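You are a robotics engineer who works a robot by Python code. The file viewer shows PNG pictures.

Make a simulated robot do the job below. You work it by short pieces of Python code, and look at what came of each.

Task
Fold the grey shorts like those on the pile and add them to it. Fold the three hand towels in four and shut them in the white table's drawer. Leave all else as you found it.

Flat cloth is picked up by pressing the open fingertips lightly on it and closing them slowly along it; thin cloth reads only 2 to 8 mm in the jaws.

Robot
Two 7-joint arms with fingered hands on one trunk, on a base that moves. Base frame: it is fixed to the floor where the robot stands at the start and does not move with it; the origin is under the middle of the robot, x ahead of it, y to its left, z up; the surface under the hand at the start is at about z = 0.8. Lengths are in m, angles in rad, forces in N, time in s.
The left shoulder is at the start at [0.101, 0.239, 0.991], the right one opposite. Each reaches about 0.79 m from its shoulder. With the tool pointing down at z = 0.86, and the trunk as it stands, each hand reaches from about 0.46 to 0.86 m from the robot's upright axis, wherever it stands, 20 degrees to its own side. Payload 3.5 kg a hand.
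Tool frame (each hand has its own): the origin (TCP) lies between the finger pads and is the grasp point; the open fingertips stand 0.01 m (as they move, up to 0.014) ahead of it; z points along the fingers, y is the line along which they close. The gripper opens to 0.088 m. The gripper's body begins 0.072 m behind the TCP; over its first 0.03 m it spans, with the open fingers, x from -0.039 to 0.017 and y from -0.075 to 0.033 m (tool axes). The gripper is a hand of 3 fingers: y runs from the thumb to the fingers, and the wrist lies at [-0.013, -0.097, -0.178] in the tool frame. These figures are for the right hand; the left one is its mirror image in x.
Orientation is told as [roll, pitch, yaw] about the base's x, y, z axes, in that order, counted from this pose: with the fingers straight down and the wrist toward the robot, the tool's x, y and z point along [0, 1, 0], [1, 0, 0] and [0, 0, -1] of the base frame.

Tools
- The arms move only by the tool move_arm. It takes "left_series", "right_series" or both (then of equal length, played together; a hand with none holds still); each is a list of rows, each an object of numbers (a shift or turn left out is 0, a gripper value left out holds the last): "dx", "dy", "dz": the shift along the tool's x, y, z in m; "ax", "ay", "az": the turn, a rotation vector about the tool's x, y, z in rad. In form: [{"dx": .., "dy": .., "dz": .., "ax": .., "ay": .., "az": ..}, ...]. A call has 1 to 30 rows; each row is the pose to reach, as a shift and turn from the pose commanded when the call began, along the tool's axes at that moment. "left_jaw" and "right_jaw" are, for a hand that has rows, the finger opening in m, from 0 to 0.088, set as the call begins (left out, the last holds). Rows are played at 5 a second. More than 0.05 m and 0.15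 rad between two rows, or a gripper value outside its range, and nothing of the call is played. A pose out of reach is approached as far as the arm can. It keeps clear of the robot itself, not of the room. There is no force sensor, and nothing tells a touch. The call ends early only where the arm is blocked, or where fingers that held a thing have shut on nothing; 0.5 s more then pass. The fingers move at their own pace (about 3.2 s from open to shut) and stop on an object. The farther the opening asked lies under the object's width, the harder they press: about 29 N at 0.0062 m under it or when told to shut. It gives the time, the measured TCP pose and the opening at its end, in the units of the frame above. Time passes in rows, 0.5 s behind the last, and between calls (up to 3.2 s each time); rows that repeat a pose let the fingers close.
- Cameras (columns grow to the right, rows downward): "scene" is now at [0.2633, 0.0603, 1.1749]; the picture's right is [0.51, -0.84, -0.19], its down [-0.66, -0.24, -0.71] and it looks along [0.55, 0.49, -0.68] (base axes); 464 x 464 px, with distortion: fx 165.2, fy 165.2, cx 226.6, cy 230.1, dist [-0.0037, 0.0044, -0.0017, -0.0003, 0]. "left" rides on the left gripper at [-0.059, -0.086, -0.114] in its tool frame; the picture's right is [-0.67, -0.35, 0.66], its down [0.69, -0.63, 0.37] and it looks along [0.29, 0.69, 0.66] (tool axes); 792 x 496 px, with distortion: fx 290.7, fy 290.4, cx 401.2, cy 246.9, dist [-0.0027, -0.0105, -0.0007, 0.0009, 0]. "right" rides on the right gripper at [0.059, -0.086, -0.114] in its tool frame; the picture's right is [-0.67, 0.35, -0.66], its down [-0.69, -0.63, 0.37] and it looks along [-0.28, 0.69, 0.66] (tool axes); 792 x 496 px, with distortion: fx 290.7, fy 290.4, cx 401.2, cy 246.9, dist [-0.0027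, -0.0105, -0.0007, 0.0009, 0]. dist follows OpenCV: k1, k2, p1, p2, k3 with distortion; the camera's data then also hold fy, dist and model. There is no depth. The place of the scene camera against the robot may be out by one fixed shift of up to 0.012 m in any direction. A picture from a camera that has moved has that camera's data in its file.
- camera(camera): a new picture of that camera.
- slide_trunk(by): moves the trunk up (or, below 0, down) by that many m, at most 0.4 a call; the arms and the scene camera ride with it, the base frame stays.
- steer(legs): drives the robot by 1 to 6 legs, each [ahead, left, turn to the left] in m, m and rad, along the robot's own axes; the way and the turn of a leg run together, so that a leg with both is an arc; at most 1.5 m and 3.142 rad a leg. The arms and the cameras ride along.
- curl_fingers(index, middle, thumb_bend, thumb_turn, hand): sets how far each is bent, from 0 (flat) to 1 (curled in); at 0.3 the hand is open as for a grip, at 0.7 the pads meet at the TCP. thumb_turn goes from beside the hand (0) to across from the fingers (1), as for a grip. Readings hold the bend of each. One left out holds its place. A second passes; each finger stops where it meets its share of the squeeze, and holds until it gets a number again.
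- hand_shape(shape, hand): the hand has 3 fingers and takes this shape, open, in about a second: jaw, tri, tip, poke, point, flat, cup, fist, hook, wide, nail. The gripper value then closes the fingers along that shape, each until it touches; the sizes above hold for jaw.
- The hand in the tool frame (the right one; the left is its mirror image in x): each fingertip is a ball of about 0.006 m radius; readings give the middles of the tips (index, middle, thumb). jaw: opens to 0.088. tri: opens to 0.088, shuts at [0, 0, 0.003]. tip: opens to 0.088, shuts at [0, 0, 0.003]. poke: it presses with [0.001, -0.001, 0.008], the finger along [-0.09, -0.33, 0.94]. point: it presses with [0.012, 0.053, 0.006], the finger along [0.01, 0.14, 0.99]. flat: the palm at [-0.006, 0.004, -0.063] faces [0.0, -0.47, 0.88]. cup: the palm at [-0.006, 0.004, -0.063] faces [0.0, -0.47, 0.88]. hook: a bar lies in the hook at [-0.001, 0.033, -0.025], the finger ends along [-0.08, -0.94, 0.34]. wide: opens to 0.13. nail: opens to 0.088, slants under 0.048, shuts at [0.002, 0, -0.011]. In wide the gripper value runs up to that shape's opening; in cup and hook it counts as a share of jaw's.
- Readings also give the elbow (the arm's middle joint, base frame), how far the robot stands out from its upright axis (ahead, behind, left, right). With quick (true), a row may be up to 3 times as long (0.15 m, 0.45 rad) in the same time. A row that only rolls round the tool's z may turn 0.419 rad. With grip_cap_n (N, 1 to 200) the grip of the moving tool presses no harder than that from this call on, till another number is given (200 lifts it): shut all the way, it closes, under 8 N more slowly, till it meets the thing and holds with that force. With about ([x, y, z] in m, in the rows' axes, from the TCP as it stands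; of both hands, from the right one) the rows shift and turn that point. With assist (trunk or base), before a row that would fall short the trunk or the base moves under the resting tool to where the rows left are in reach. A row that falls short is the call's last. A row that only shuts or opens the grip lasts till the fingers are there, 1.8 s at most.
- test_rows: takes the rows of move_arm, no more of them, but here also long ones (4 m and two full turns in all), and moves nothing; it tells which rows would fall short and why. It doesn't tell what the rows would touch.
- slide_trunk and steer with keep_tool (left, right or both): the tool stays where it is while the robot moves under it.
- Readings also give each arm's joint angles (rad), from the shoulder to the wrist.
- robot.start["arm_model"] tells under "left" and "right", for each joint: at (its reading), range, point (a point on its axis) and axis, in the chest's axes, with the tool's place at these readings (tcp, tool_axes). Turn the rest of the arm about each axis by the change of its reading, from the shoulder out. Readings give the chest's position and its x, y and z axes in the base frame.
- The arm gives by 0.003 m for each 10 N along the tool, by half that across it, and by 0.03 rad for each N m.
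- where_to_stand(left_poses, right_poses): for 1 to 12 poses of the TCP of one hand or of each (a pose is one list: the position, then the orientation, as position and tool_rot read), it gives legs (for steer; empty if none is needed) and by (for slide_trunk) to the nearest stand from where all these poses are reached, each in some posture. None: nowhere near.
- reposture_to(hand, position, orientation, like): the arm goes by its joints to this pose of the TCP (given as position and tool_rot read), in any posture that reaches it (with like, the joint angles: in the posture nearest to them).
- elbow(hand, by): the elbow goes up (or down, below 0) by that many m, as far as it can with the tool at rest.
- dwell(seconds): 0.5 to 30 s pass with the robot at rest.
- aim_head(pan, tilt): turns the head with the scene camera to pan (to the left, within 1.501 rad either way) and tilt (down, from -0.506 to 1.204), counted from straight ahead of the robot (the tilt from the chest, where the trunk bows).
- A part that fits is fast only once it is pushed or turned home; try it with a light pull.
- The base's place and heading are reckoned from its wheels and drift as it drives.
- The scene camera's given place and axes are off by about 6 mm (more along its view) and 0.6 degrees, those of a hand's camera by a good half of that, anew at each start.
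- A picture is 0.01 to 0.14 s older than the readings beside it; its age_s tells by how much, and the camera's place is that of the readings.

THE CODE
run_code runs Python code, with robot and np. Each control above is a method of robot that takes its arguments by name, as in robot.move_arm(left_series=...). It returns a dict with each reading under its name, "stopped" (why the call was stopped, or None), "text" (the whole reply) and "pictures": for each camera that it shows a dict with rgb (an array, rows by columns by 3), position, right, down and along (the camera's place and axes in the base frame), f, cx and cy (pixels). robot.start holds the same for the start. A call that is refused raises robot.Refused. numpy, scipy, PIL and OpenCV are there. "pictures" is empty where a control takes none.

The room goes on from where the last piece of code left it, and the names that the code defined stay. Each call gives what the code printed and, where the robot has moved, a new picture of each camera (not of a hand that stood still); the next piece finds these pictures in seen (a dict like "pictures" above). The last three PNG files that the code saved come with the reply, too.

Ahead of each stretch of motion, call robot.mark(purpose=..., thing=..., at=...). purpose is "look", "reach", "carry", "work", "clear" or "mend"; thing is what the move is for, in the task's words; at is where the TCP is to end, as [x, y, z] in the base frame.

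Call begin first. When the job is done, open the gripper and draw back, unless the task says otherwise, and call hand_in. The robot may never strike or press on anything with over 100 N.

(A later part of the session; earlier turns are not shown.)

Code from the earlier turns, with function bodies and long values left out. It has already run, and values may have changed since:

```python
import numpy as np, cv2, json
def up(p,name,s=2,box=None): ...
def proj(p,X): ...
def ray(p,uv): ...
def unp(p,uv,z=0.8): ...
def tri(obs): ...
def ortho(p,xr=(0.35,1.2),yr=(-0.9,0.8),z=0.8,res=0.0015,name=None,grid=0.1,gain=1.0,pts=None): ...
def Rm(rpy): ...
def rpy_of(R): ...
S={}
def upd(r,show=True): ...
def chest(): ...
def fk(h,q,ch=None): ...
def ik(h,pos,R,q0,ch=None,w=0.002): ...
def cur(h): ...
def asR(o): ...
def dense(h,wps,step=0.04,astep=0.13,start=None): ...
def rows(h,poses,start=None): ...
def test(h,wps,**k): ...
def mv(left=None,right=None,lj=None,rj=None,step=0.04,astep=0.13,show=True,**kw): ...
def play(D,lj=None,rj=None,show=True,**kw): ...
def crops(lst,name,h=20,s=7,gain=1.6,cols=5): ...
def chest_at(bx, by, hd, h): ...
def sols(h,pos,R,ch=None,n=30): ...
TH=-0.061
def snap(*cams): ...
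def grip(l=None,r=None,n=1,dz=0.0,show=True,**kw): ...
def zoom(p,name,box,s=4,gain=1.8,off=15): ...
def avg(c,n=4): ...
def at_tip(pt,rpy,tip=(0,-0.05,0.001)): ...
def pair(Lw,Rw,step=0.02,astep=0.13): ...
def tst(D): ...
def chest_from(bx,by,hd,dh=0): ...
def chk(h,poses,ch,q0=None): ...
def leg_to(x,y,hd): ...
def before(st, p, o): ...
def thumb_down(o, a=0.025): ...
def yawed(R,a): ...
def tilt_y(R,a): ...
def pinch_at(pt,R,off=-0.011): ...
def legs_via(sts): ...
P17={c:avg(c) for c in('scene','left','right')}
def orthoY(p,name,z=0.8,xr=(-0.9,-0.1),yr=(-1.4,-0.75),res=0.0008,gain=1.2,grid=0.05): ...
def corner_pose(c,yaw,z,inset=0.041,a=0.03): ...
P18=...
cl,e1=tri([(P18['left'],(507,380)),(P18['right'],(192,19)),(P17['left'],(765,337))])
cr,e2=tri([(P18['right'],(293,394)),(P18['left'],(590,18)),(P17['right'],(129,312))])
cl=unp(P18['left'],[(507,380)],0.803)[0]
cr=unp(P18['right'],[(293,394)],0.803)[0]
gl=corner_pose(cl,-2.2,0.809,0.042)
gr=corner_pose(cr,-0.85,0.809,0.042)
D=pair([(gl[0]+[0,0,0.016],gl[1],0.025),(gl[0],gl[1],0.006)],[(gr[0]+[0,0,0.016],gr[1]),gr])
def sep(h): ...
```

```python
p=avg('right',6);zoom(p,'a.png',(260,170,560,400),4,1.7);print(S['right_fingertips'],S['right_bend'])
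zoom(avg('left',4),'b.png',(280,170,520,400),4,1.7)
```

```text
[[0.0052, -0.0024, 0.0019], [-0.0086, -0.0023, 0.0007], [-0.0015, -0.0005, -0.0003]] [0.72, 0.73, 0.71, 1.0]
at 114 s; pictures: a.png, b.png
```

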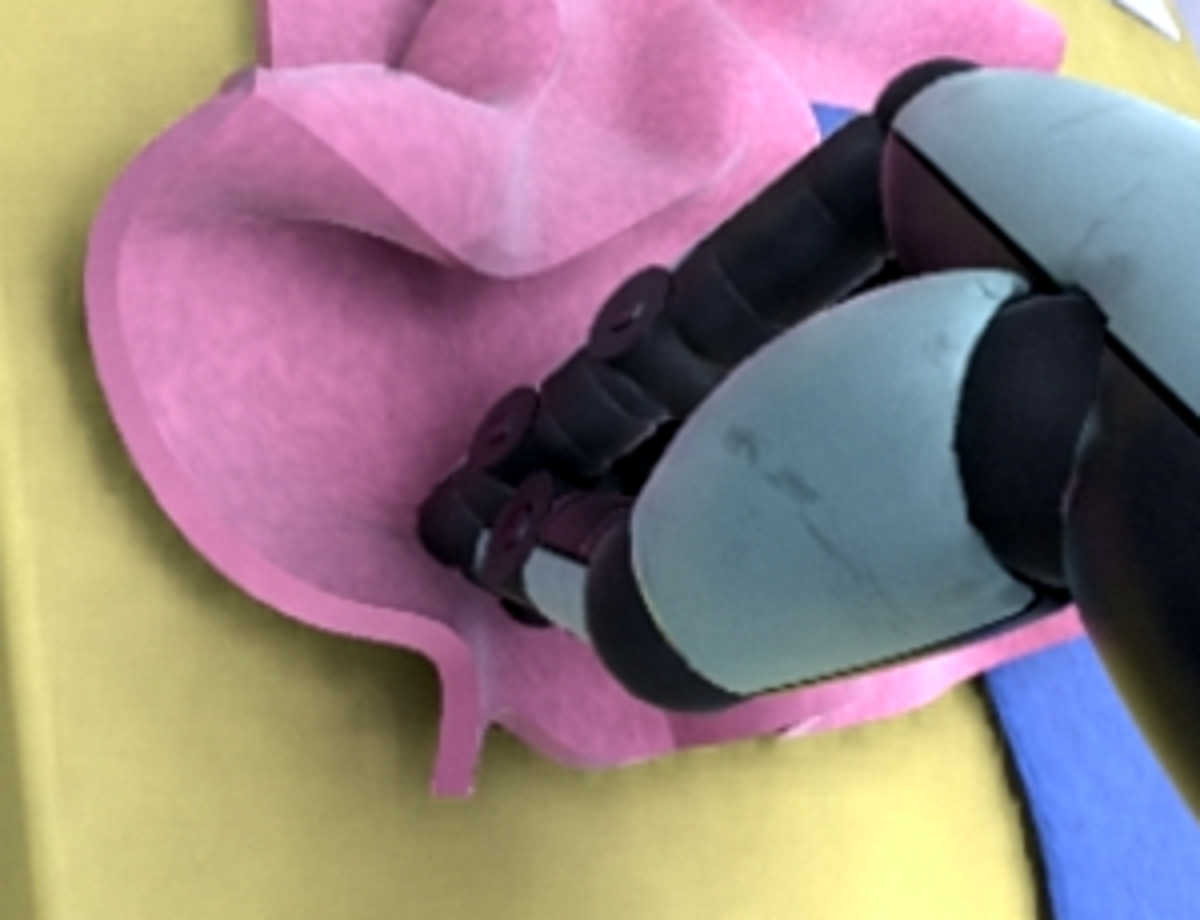

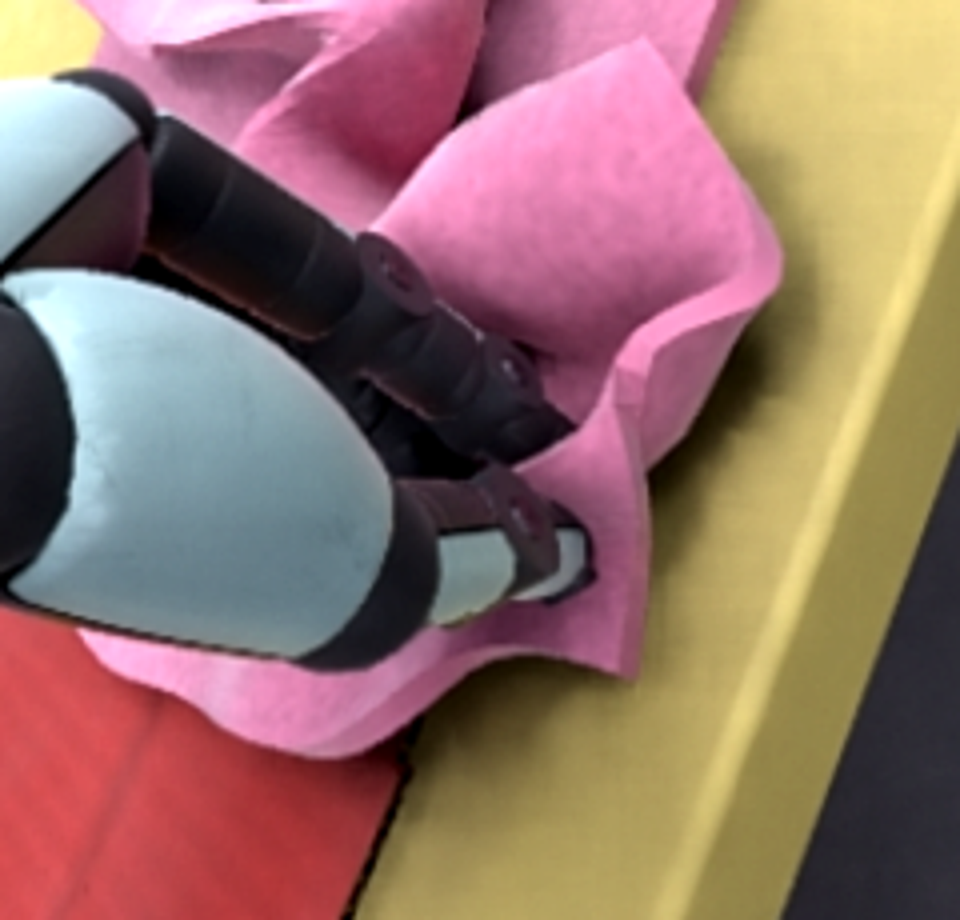

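```python
robot.mark(purpose='mend',thing='pink hand towel',at=[-0.553,-0.892,0.81])
p,R=cur('right')
mv(right=[(p+[0,0,0.025],None,0.013)],show=False)
mv(right=[(p+[0,0,0.035],None,0.0015)],rj=0.05)
P19={c:avg(c,3) for c in('left','right','scene')}
zoom(P19['right'],'a.png',(240,170,540,420),4,1.7);orthoY(P19['right'],'c.png',z=0.806,xr=(-0.7,-0.4),yr=(-1.05,-0.8),res=0.0005)
```

```text
t 116.5 stopped None
  left [-0.3349, -0.8809, 0.8131] [-0.007, -0.037, -2.204] gap 0.0005 q [0.744, 1.038, -1.103, 2.199, 0.778, -1.127, 1.192] elb [0.006, -0.713, 1.037]
  right [-0.5552, -0.8897, 0.8458] [0.0, -0.032, -0.857] gap 0.0485 q [0.883, 0.935, -1.075, 2.126, 1.011, -1.15, 0.962] elb [-0.893, -0.702, 1.041]
  base [-0.4484, -0.4697, -1.624] trunk [-0.24, 0.215] chest [-0.4462, -0.4784, 1.1633] [-0.0544, -0.9908, -0.1242] out [0.48, 0.25, 0.53, 0.5]
at 116 s; pictures: scene, right, a.png, c.png
```

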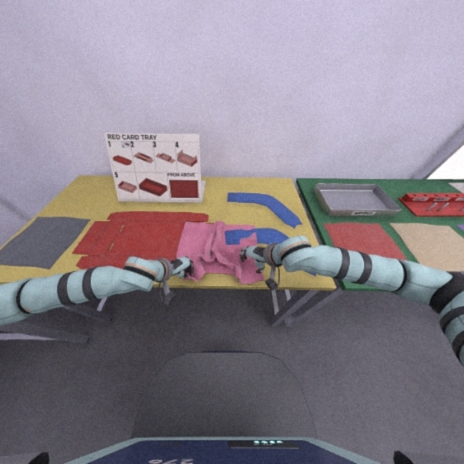

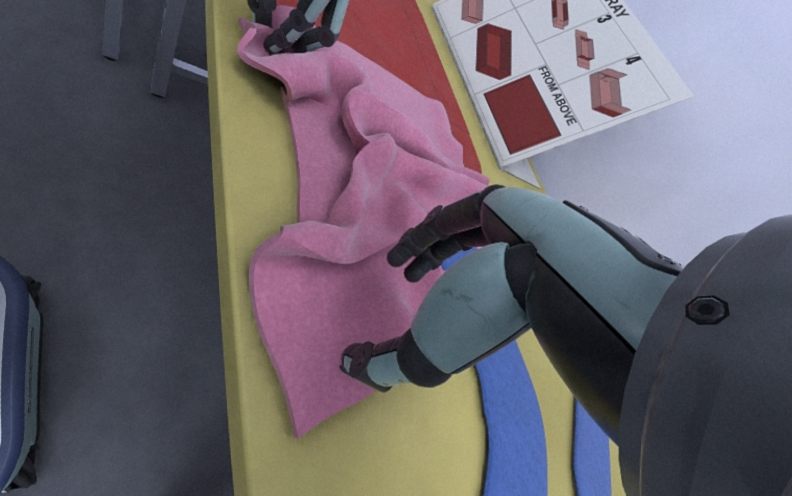

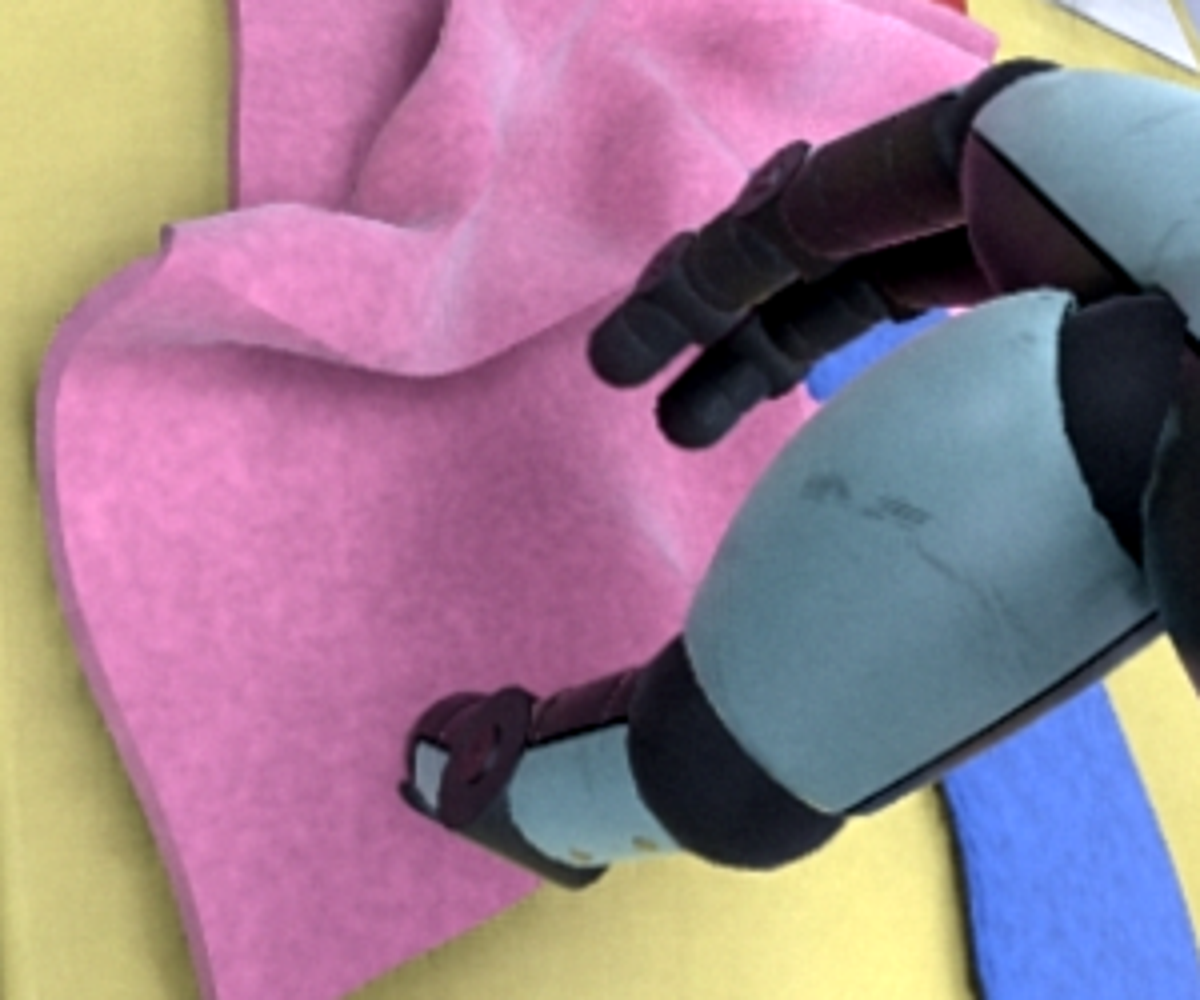

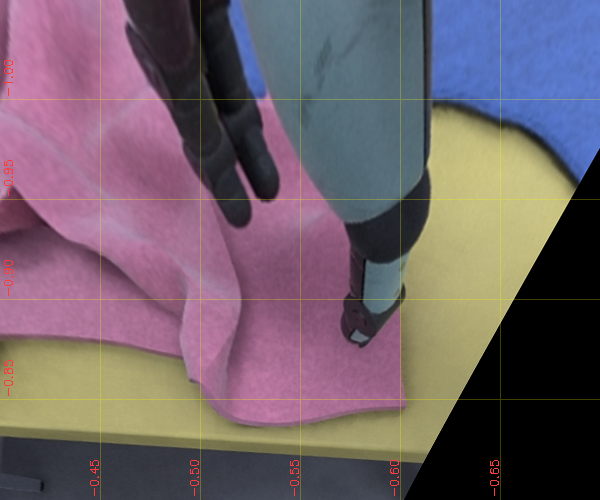

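```python
cr=unp(P19['right'],[(298,435)],0.805)[0];print(cr)
gr=corner_pose(cr,-0.82,0.808,0.052,0.07)
mv(right=[(gr[0]+[0,0,0.016],gr[1],0.02),(gr[0],gr[1],0.006)])
grip(r=0,n=10,dz=0.002)
print(sep('right'),S['right_fingertips'])
```

```text
[-0.6022 -0.8473  0.805 ]
t 117.9 stopped None
  left [-0.3348, -0.8806, 0.813] [-0.007, -0.038, -2.204] gap 0.0005 q [0.744, 1.037, -1.105, 2.196, 0.778, -1.124, 1.19] elb [0.006, -0.713, 1.036]
  right [-0.5664, -0.885, 0.8137] [-0.007, -0.063, -0.815] gap 0.0499 q [0.794, 0.949, -1.089, 2.079, 0.908, -0.997, 0.834] elb [-0.901, -0.682, 1.027]
  base [-0.4484, -0.4697, -1.624] trunk [-0.24, 0.215] chest [-0.4456, -0.4768, 1.1635] [-0.0545, -0.991, -0.1226] out [0.47, 0.25, 0.53, 0.51]
  OFF right [0.0003 0.0003 0.0057] 0.011
t 122.4 stopped None
  left [-0.3348, -0.8806, 0.8131] [-0.005, -0.037, -2.204] gap 0.0005 q [0.744, 1.038, -1.105, 2.196, 0.778, -1.126, 1.19] elb [0.006, -0.713, 1.036]
  right [-0.5673, -0.885, 0.8119] [-0.007, -0.068, -0.815] gap 0.0 q [0.787, 0.949, -1.087, 2.077, 0.897, -0.986, 0.831] elb [-0.901, -0.681, 1.026]
  base [-0.4484, -0.4697, -1.624] trunk [-0.24, 0.215] chest [-0.4462, -0.4767, 1.1634] [-0.0544, -0.991, -0.1227] out [0.46, 0.25, 0.53, 0.51]
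(0.0129, -0.0095) [[0.0047, -0.0029, 0.0017], [-0.0086, -0.0033, 0.0017], [-0.0004, -0.016, 0.0013]]
at 122 s; pictures: scene, right
```

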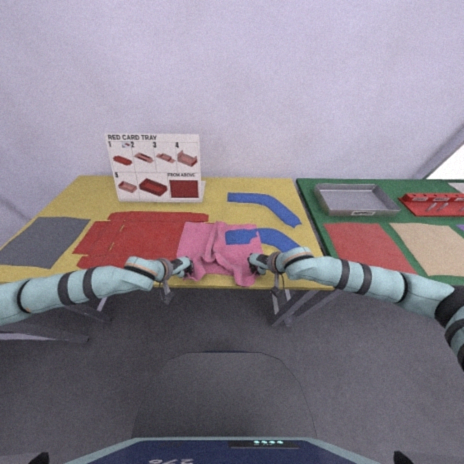

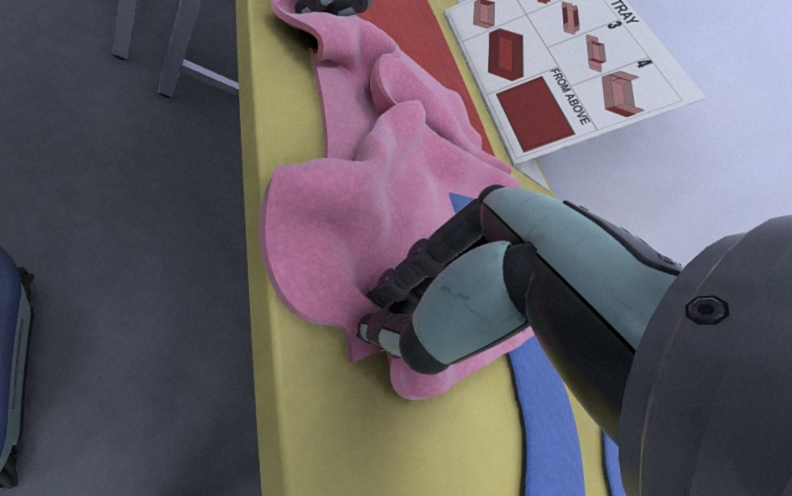

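```python
robot.mark(purpose='carry',thing='pink hand towel',at=[-0.25,-0.89,0.92])
pl,_=cur('left');pr,_=cur('right')
play(pair([(pl+[0,0,0.025],None,0.012),([-0.26,-0.895,0.93],None,0.02)],[(pr+[0,0,0.025],None),([-0.575,-0.885,0.93],None)]))
print(sep('left'),sep('right'))
orthoY(avg('scene',3),'a.png')
```

```text
t 124.6 stopped None
  left [-0.2593, -0.8955, 0.926] [-0.005, -0.031, -2.203] gap 0.0 q [0.909, 1.463, -0.988, 2.347, 1.211, -0.976, 1.002] elb [0.059, -0.682, 1.158]
  right [-0.575, -0.8853, 0.9244] [-0.005, -0.072, -0.815] gap 0.0 q [0.991, 1.117, -0.993, 2.272, 1.222, -1.147, 0.934] elb [-0.922, -0.697, 1.098]
  base [-0.4484, -0.4697, -1.624] trunk [-0.24, 0.215] chest [-0.4454, -0.4793, 1.1635] [-0.0545, -0.9907, -0.1248] out [0.46, 0.25, 0.58, 0.53]
  OFF left [ 0.0007 -0.0005 -0.004 ] 0.006
  OFF right [ 0.     -0.0003 -0.0056] 0.004
(0.0103, 0.0024) (0.012, -0.0091)
at 125 s; pictures: scene, right, left, a.png
```

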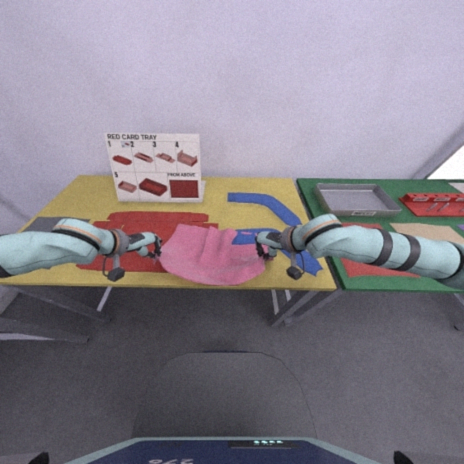

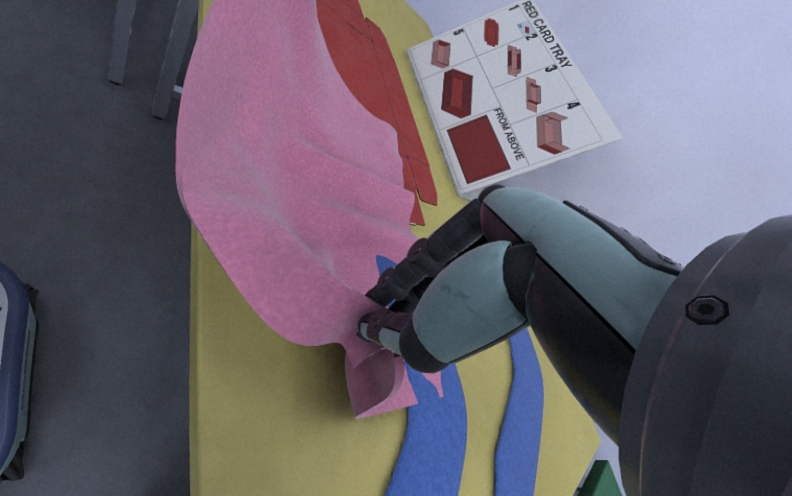

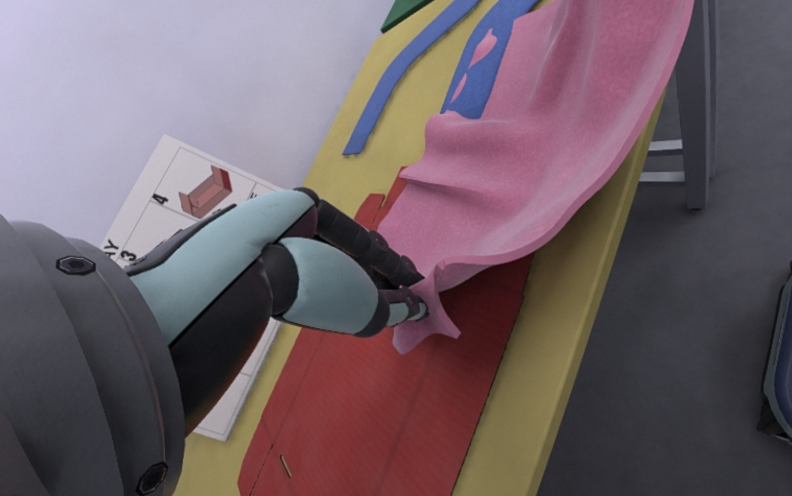

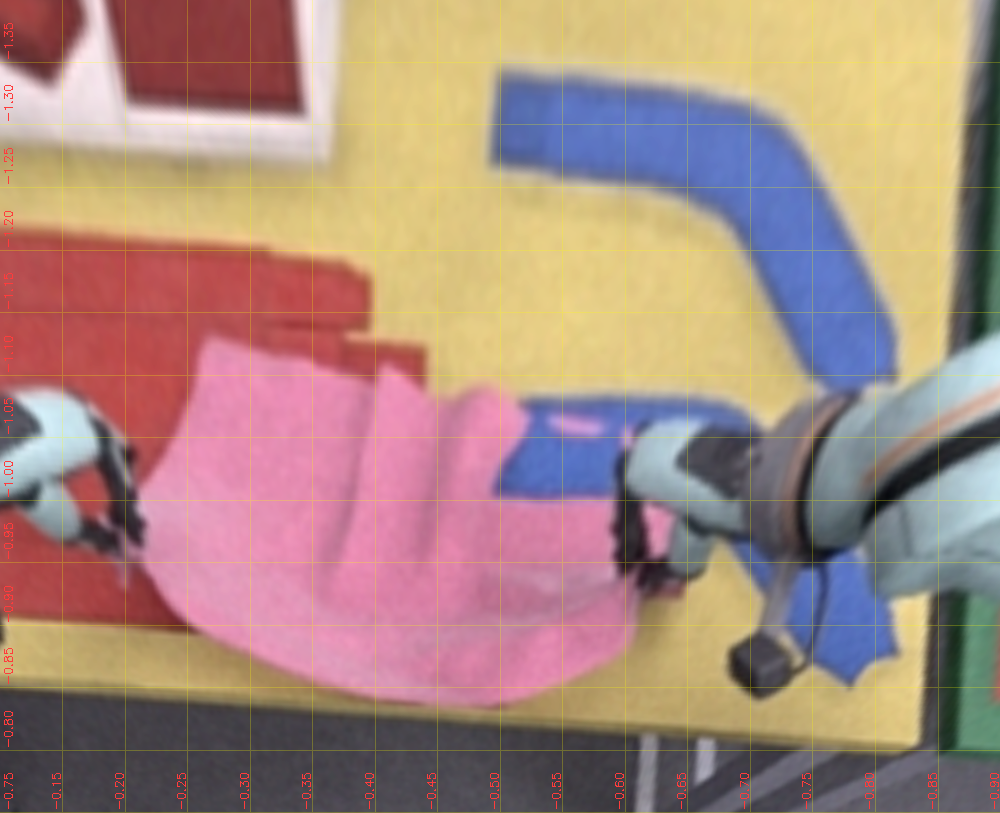

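```python
robot.mark(purpose='carry',thing='pink hand towel',at=[-0.28,-0.96,1.13])
hd=S['robot x, y, heading'][2]
D=pair([([-0.27,-0.95,1.04],[0,0,hd-0.6]),([-0.285,-0.965,1.125],[0,0,hd-0.65])],[([-0.615,-0.93,1.04],[0,0,hd+0.7]),([-0.655,-0.945,1.125],[0,0,hd+0.65])],0.025)
if tst(D):
    play(D);print(sep('left'),sep('right'))
    up(avg('scene',3),'a.png',3,(100,100,380,340))
```

```text
t 127.5 stopped None
  left [-0.2851, -0.9651, 1.125] [0.002, 0.0, -2.278] gap 0.0 q [1.485, 1.367, -0.908, 1.99, 2.028, -1.417, 0.785] elb [0.016, -0.738, 1.232]
  right [-0.6545, -0.9461, 1.1244] [0.005, 0.003, -0.976] gap 0.0 q [1.463, 1.339, -0.874, 1.979, 2.025, -1.45, 0.806] elb [-0.931, -0.692, 1.226]
  base [-0.4484, -0.4697, -1.624] trunk [-0.24, 0.215] chest [-0.4457, -0.4802, 1.1634] [-0.0544, -0.9906, -0.1257] out [0.53, 0.25, 0.54, 0.54]
(0.0103, 0.0024) (0.0117, -0.0089)
at 128 s; pictures: scene, right, left, a.png
```

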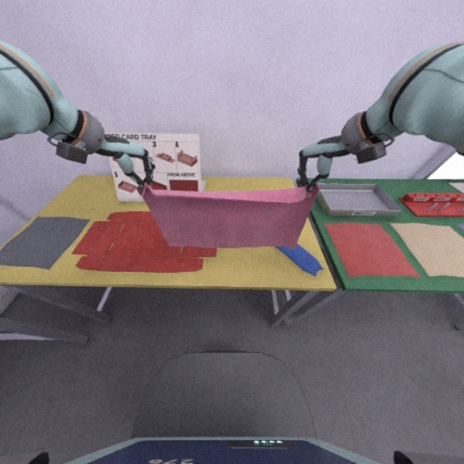

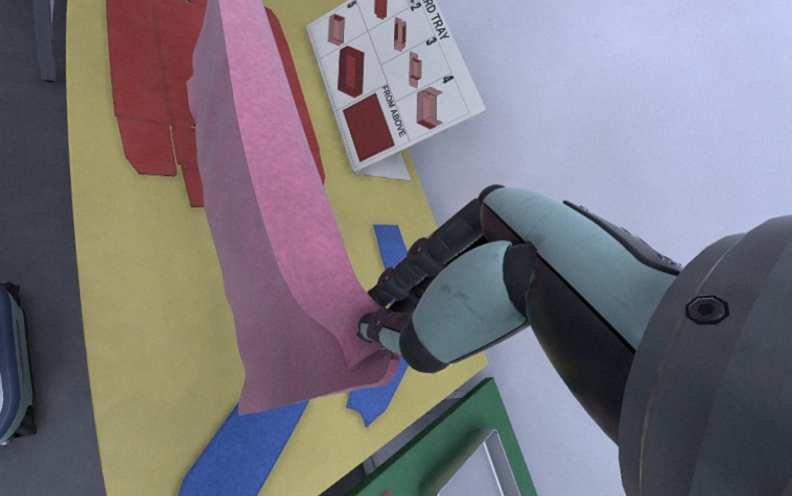

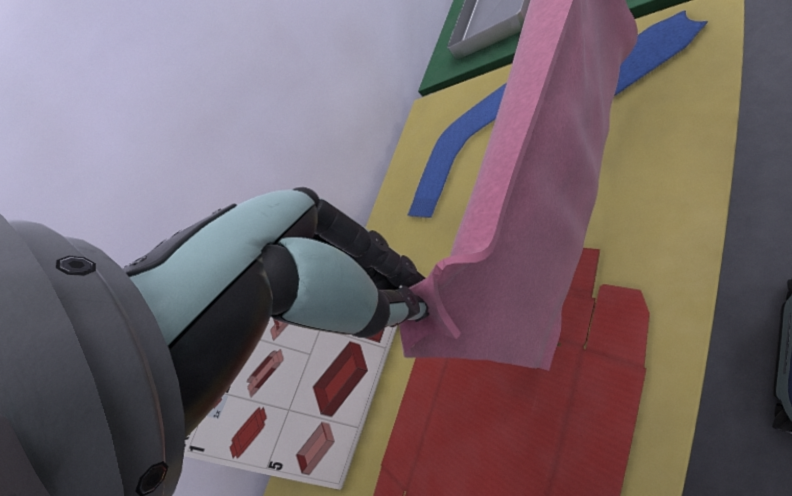

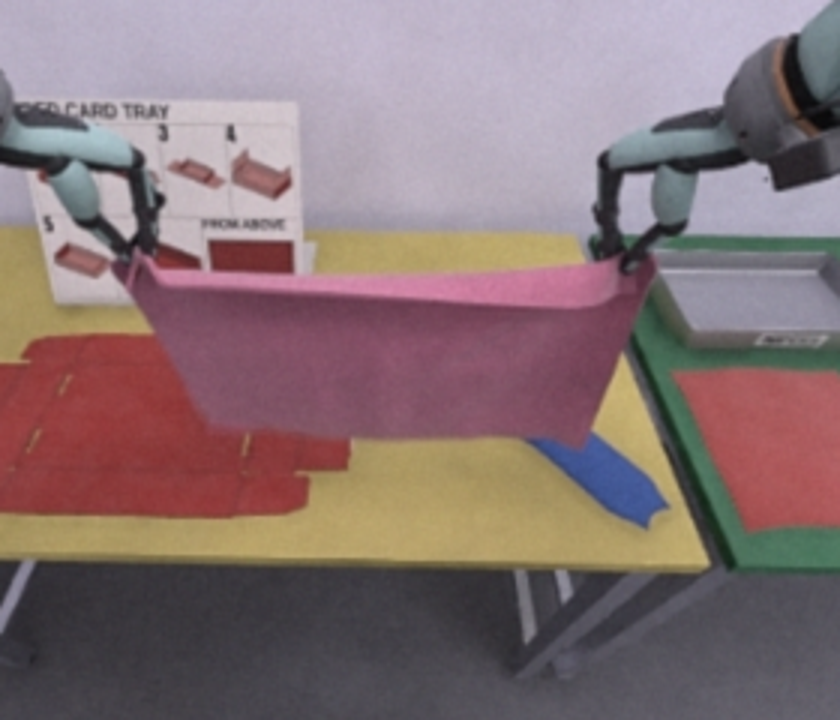

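```python
P20=snap()
bl=tri([(P20['left'],(550,369)),(P20['scene'],(167,245))]);br=tri([(P20['right'],(239,414)),(P20['scene'],(295,248))]);print(bl,br,np.linalg.norm(bl[0]-br[0]))
robot.mark(purpose='carry',thing='pink hand towel',at=[0.62,0.1,1.125])
upd(robot.steer(legs=legs_via([(-0.28,-0.2,-0.9),(0.13,-0.05,TH)])))
print(sep('left'),sep('right'))
P21={c:avg(c,3) for c in('scene','left','right')};ortho(P21['scene'],xr=(0.4,1.25),yr=(-0.8,0.7),z=0.803,res=0.0013,name='a.png',gain=1.1)
```

```text
(array([-0.2661, -0.9657,  0.8721]), [0.0047, 0.0047]) (array([-0.7062, -0.9232,  0.8749]), [0.0008, 0.0008]) 0.4421561941214892
t 136.4 stopped None
  left [0.6304, 0.1453, 1.1244] [0.002, 0.0, -0.688] gap 0.0 q [1.484, 1.367, -0.909, 1.991, 2.026, -1.415, 0.787] elb [0.398, 0.443, 1.232]
  right [0.6189, -0.2234, 1.1242] [0.005, 0.003, 0.613] gap 0.0 q [1.463, 1.34, -0.874, 1.981, 2.023, -1.449, 0.81] elb [0.37, -0.505, 1.226]
  base [0.1419, -0.0228, -0.033] trunk [-0.24, 0.215] chest [0.1492, -0.024, 1.1635] [0.9914, -0.0352, -0.1259] out [0.53, 0.25, 0.54, 0.54]
(0.0099, 0.0033) (0.0108, -0.0082)
at 137 s; pictures: scene, right, left, a.png
```

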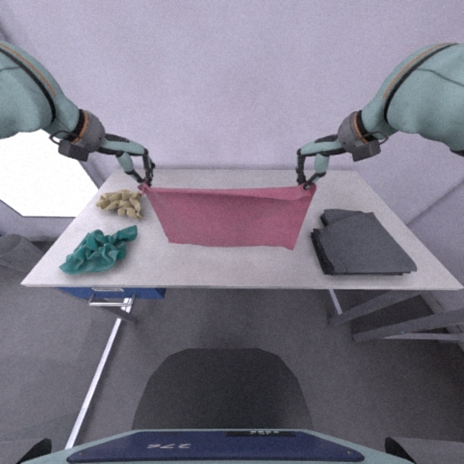

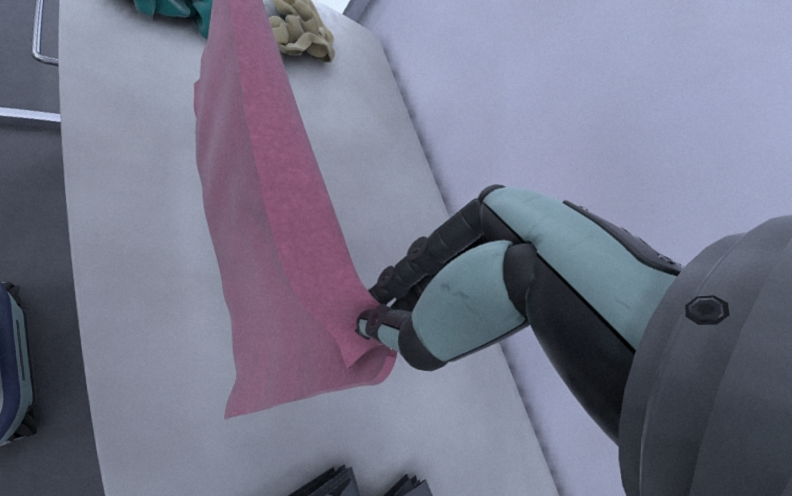

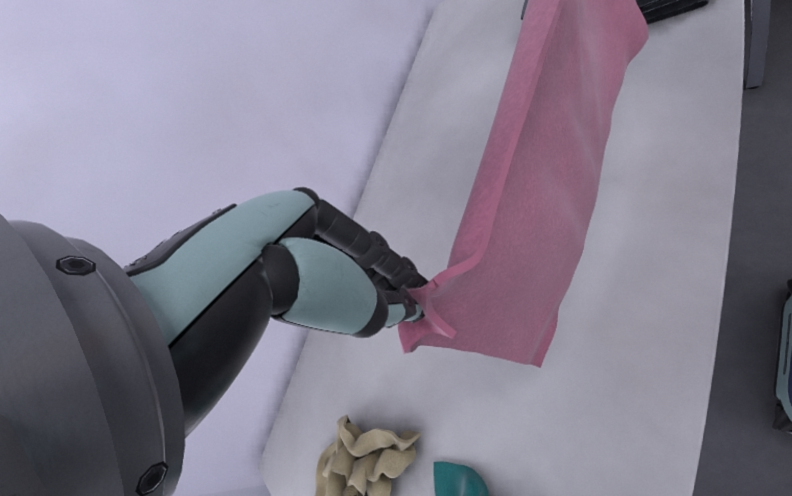

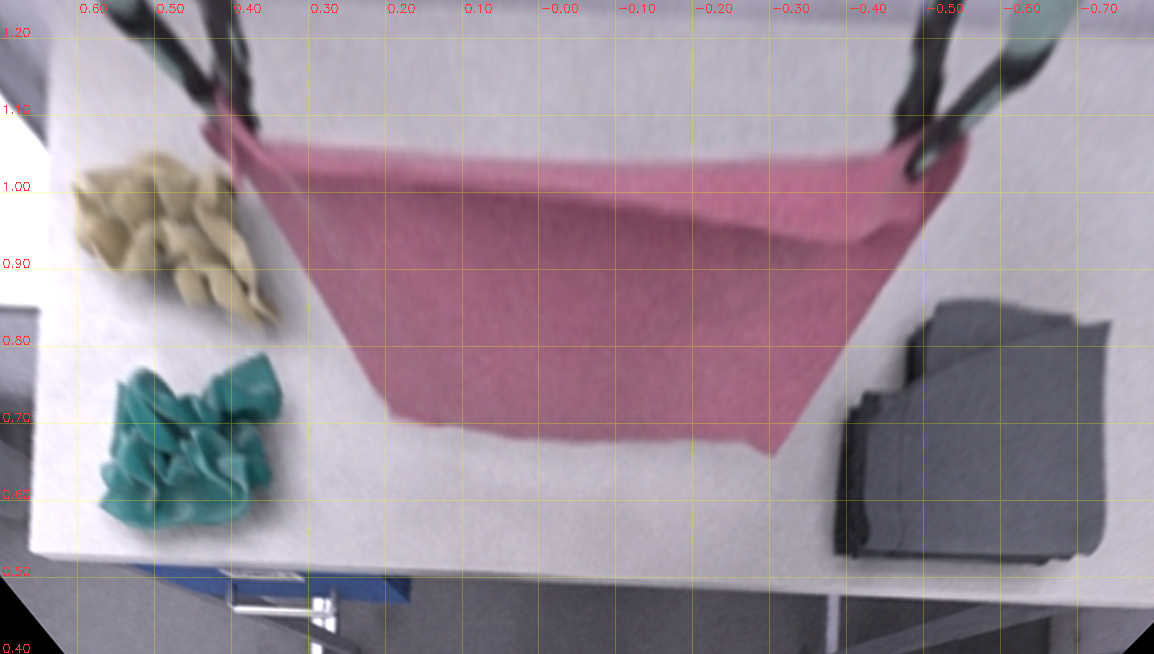

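```python
TH=-0.04
robot.mark(purpose='work',thing='pink hand towel',at=[0.77,0.14,0.93])
pl,Rl=cur('left');pr,Rr=cur('right');u=np.array([np.cos(TH),np.sin(TH),0]);ez=np.array([0,0,1.])
path=[(-0.035,-0.055),(0.005,-0.085),(0.075,-0.145),(0.14,-0.195)]
D=pair([(pl+u*a+ez*b,None) for a,b in path],[(pr+u*a+ez*b,None) for a,b in path],0.02)
if tst(D):
    play(D);print(sep('left'),sep('right'))
    P22={c:avg(c,3) for c in('scene','left','right')}
    for c,n in zip(P22,'abc'): ortho(P22[c],xr=(0.5,0.9),yr=(-0.35,0.3),z=0.804,res=0.0008,name=n+'.png',gain=1.1,grid=0.05)
```

```text
t 141.1 stopped None
  left [0.7696, 0.1389, 0.9291] [0.002, 0.0, -0.688] gap 0.0 q [1.215, 0.925, -0.997, 1.386, 1.655, -1.086, 0.312] elb [0.462, 0.373, 1.114]
  right [0.7582, -0.2292, 0.9296] [0.005, 0.003, 0.613] gap 0.0 q [1.203, 0.904, -0.96, 1.37, 1.649, -1.119, 0.316] elb [0.435, -0.439, 1.109]
  base [0.1418, -0.0229, -0.033] trunk [-0.24, 0.215] chest [0.1496, -0.0244, 1.1635] [0.9914, -0.0352, -0.1262] out [0.67, 0.25, 0.48, 0.48]
(0.0099, 0.0033) (0.0108, -0.0082)
at 141 s; pictures: scene, right, left, a.png, b.png, c.png
```

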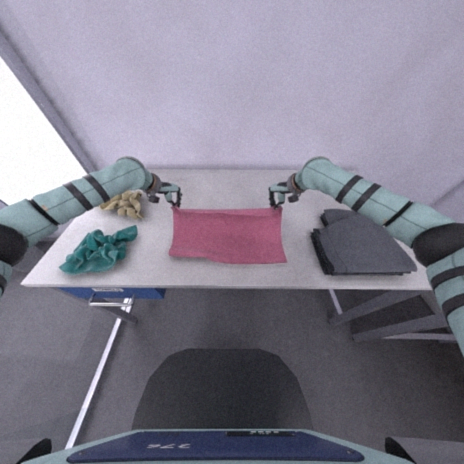

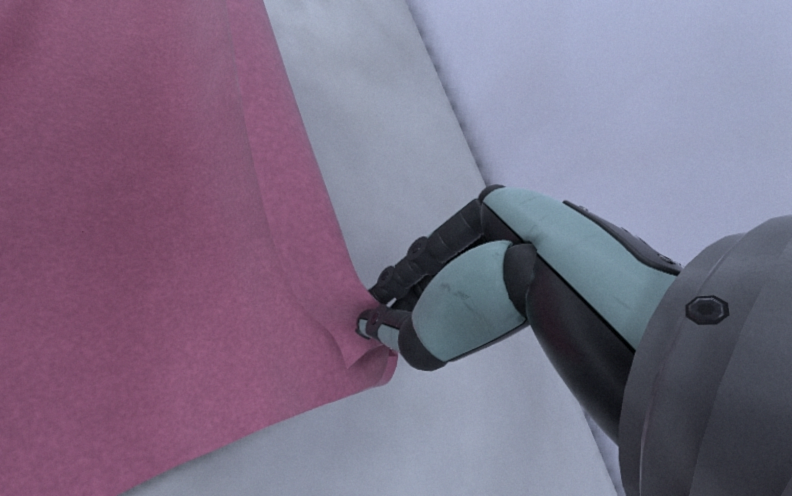

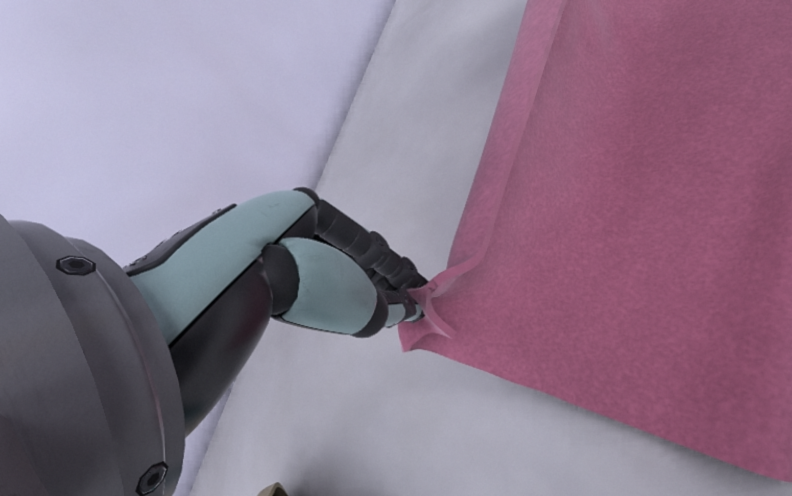

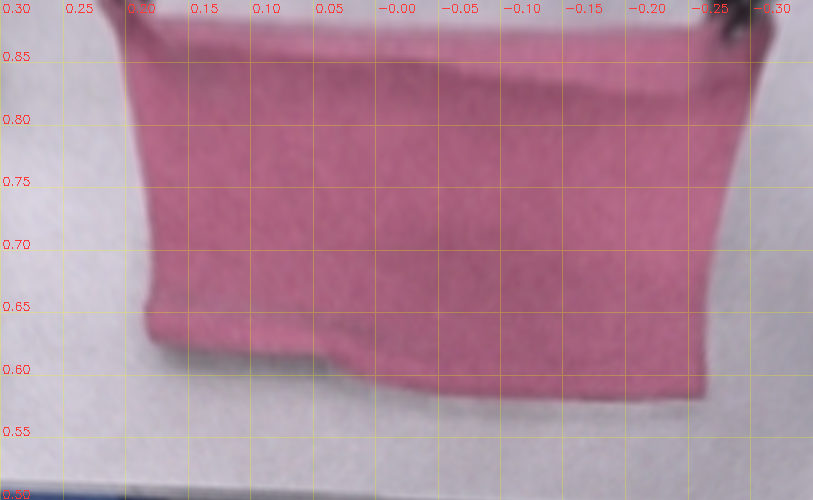

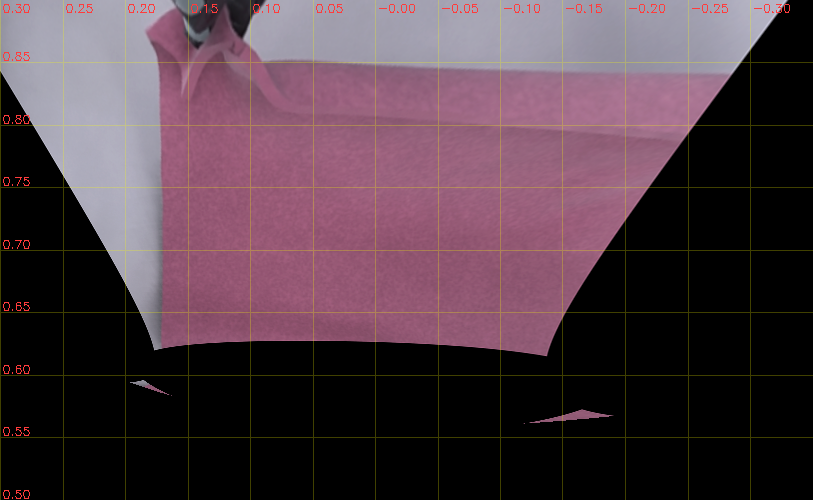

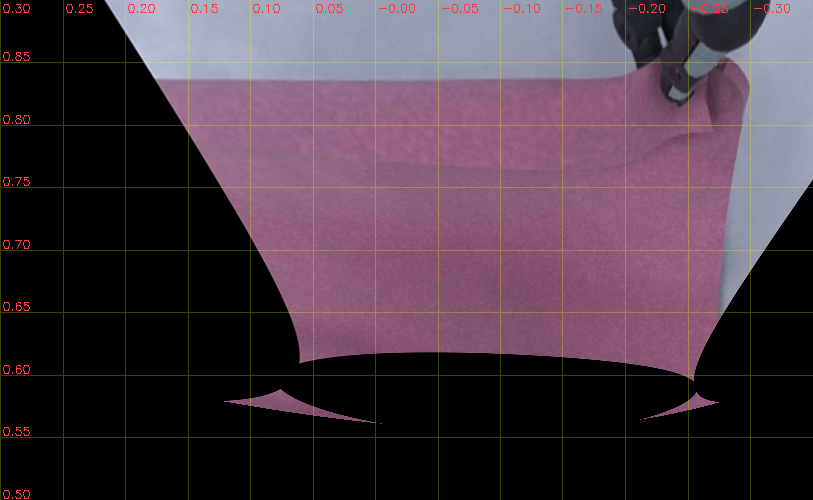

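```python
robot.mark(purpose='mend',thing='pink hand towel',at=[0.68,0.14,1.035])
path=[(0.05,-0.12),(-0.005,-0.068),(0.05,-0.085)]
D=pair([(pl+u*a+ez*b,None) for a,b in path],[(pr+u*a+ez*b,None) for a,b in path],0.02)
play(D);print(sep('left'),sep('right'))
zoom(avg('scene',5),'a.png',(130,170,330,290),5,1.2,0)
```

```text
t 144.4 stopped None
  left [0.6811, 0.1433, 1.0398] [0.002, 0.002, -0.688] gap 0.0 q [1.316, 1.225, -0.948, 1.854, 1.799, -1.271, 0.653] elb [0.422, 0.429, 1.181]
  right [0.6699, -0.2254, 1.0383] [0.005, 0.005, 0.613] gap 0.0 q [1.297, 1.197, -0.918, 1.841, 1.794, -1.302, 0.668] elb [0.394, -0.492, 1.175]
  base [0.1418, -0.0229, -0.033] trunk [-0.24, 0.215] chest [0.1496, -0.0244, 1.1635] [0.9914, -0.0352, -0.1262] out [0.58, 0.25, 0.53, 0.53]
(0.0099, 0.0033) (0.0108, -0.0082)
at 145 s; pictures: scene, right, left, a.png
```

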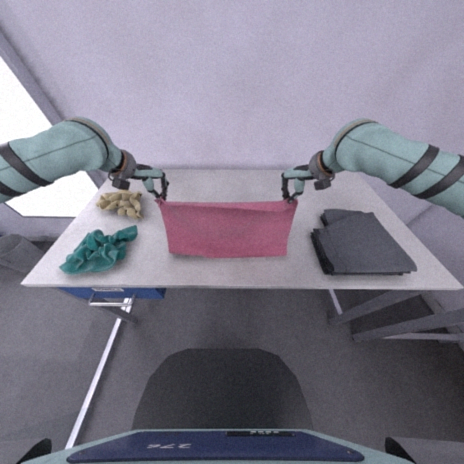

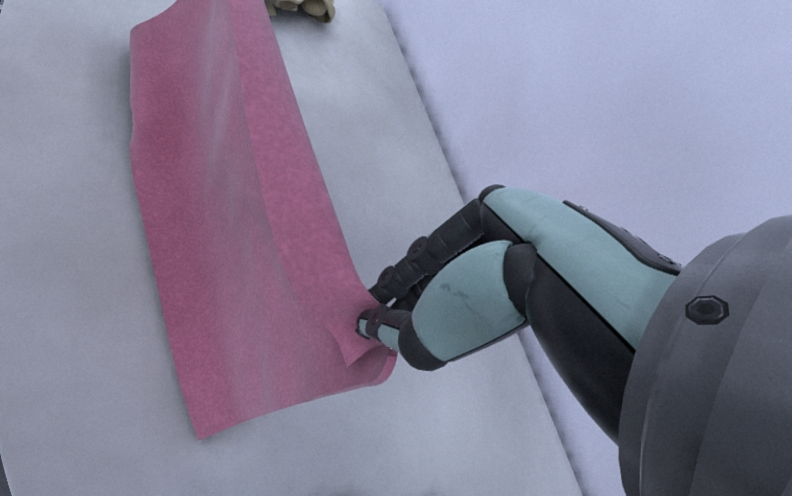

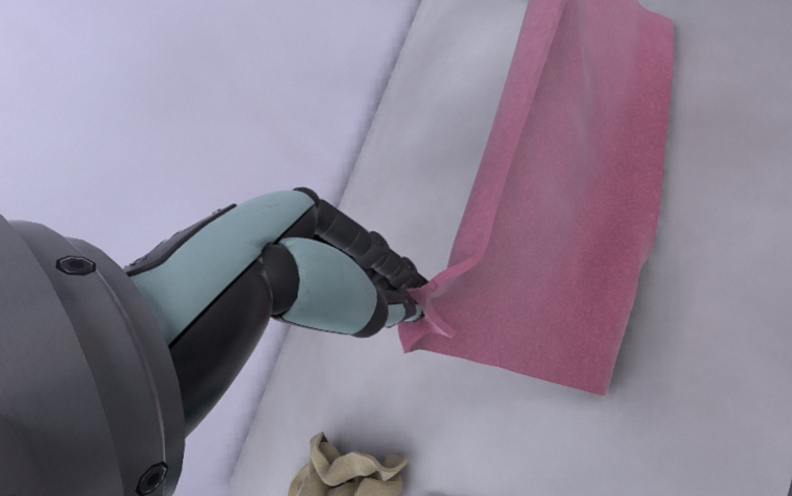

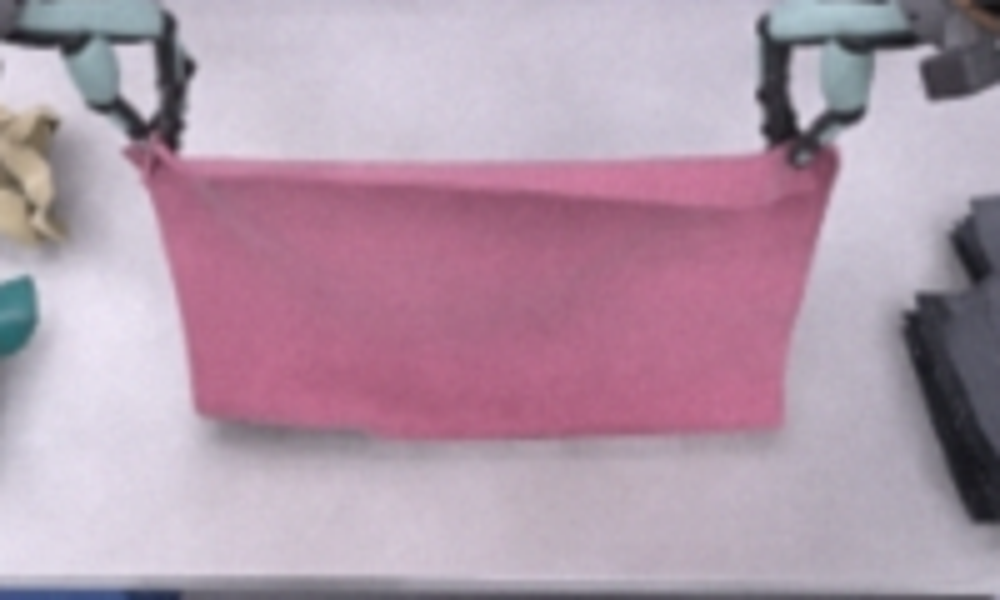

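```python
P23={c:avg(c,5) for c in('left','right')}
zoom(P23['left'],'a.png',(520,200,700,420),4.5,1.6,10);zoom(P21['left'],'b.png',(460,200,640,400),4.5,1.6,10);zoom(P23['right'],'c.png',(90,0,250,200),4.5,1.6,10)
print(tri([(P23['left'],(607,395)),(P23['right'],(131,30))]))
```

```text
(array([0.6243, 0.1654, 0.8253]), [0.0022, 0.0022])
at 146 s; pictures: a.png, b.png, c.png
```

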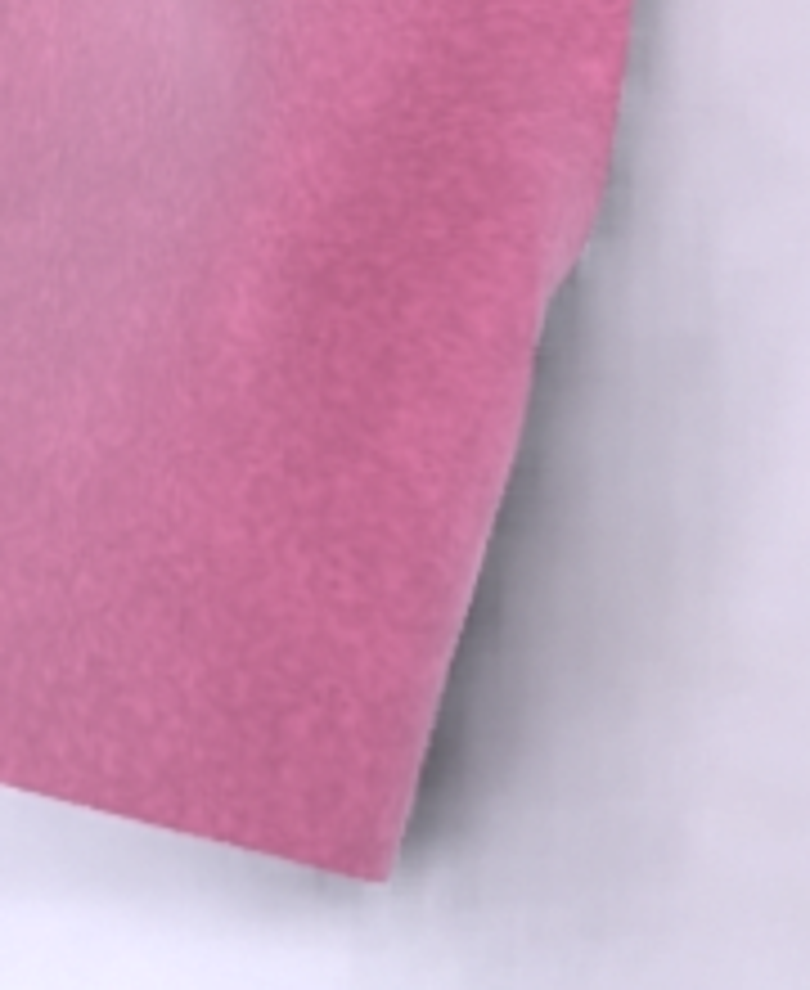

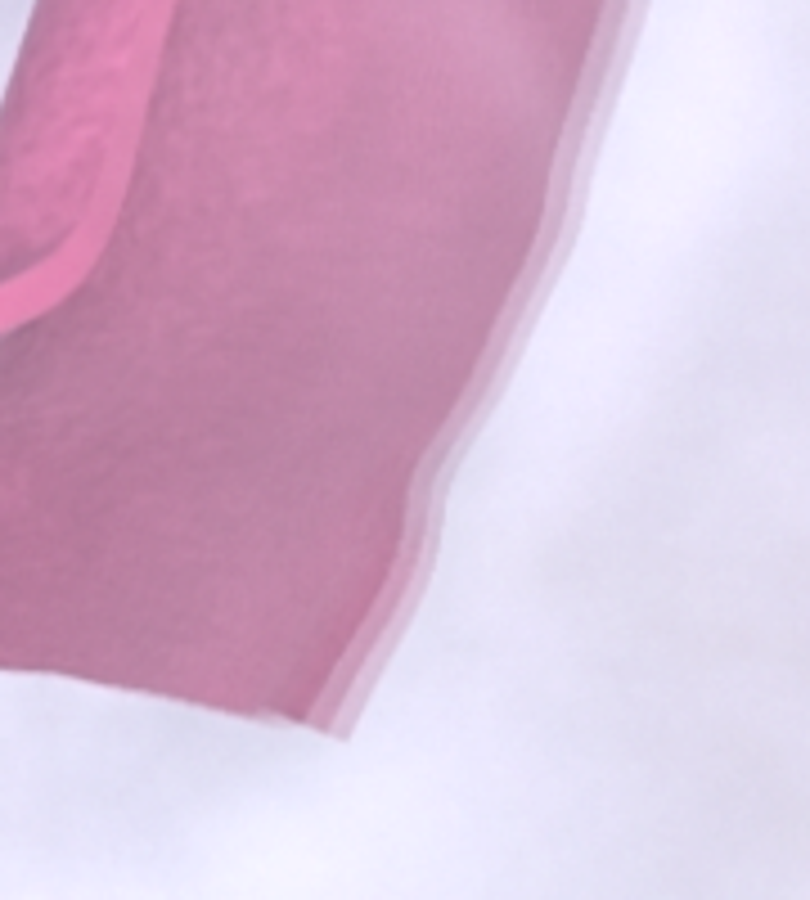

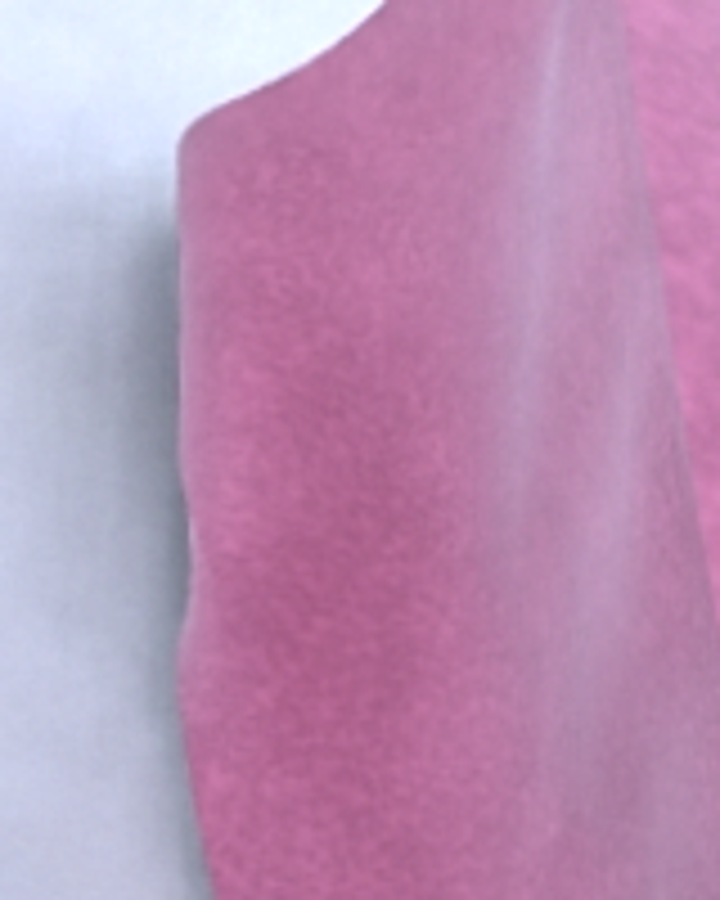

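```python
path=[(0.03,-0.055,0.015),(-0.04,-0.045,0.012)]
D=pair([(pl+u*a+ez*b,None,s) for a,b,s in path],[(pr+u*a+ez*b,None) for a,b,s in path],0.02)
play(D,show=False)
P24={c:avg(c,1) for c in('left','right')}
zoom(P24['left'],'b.png',(460,200,680,420),3,1.5,10)
path=[(-0.005,-0.058,0.018),(0.075,-0.09,0.025)]
D=pair([(pl+u*a+ez*b,None,s) for a,b,s in path],[(pr+u*a+ez*b,None) for a,b,s in path],0.02)
play(D);print(sep('left'),sep('right'))
zoom(avg('scene',5),'a.png',(130,170,330,290),5,1.2,0)
```

```text
t 150.6 stopped None
  left [0.7057, 0.1418, 1.0349] [0.002, 0.0, -0.688] gap 0.0 q [1.325, 1.161, -0.951, 1.742, 1.798, -1.274, 0.588] elb [0.435, 0.416, 1.174]
  right [0.6931, -0.2267, 1.0336] [0.005, 0.003, 0.613] gap 0.0 q [1.307, 1.14, -0.925, 1.733, 1.792, -1.3, 0.602] elb [0.406, -0.481, 1.168]
  base [0.1418, -0.0229, -0.033] trunk [-0.24, 0.215] chest [0.1491, -0.0244, 1.1635] [0.9914, -0.0352, -0.1258] out [0.61, 0.25, 0.52, 0.52]
(0.0099, 0.0033) (0.0108, -0.0082)
at 151 s; pictures: scene, right, left, b.png, a.png
```

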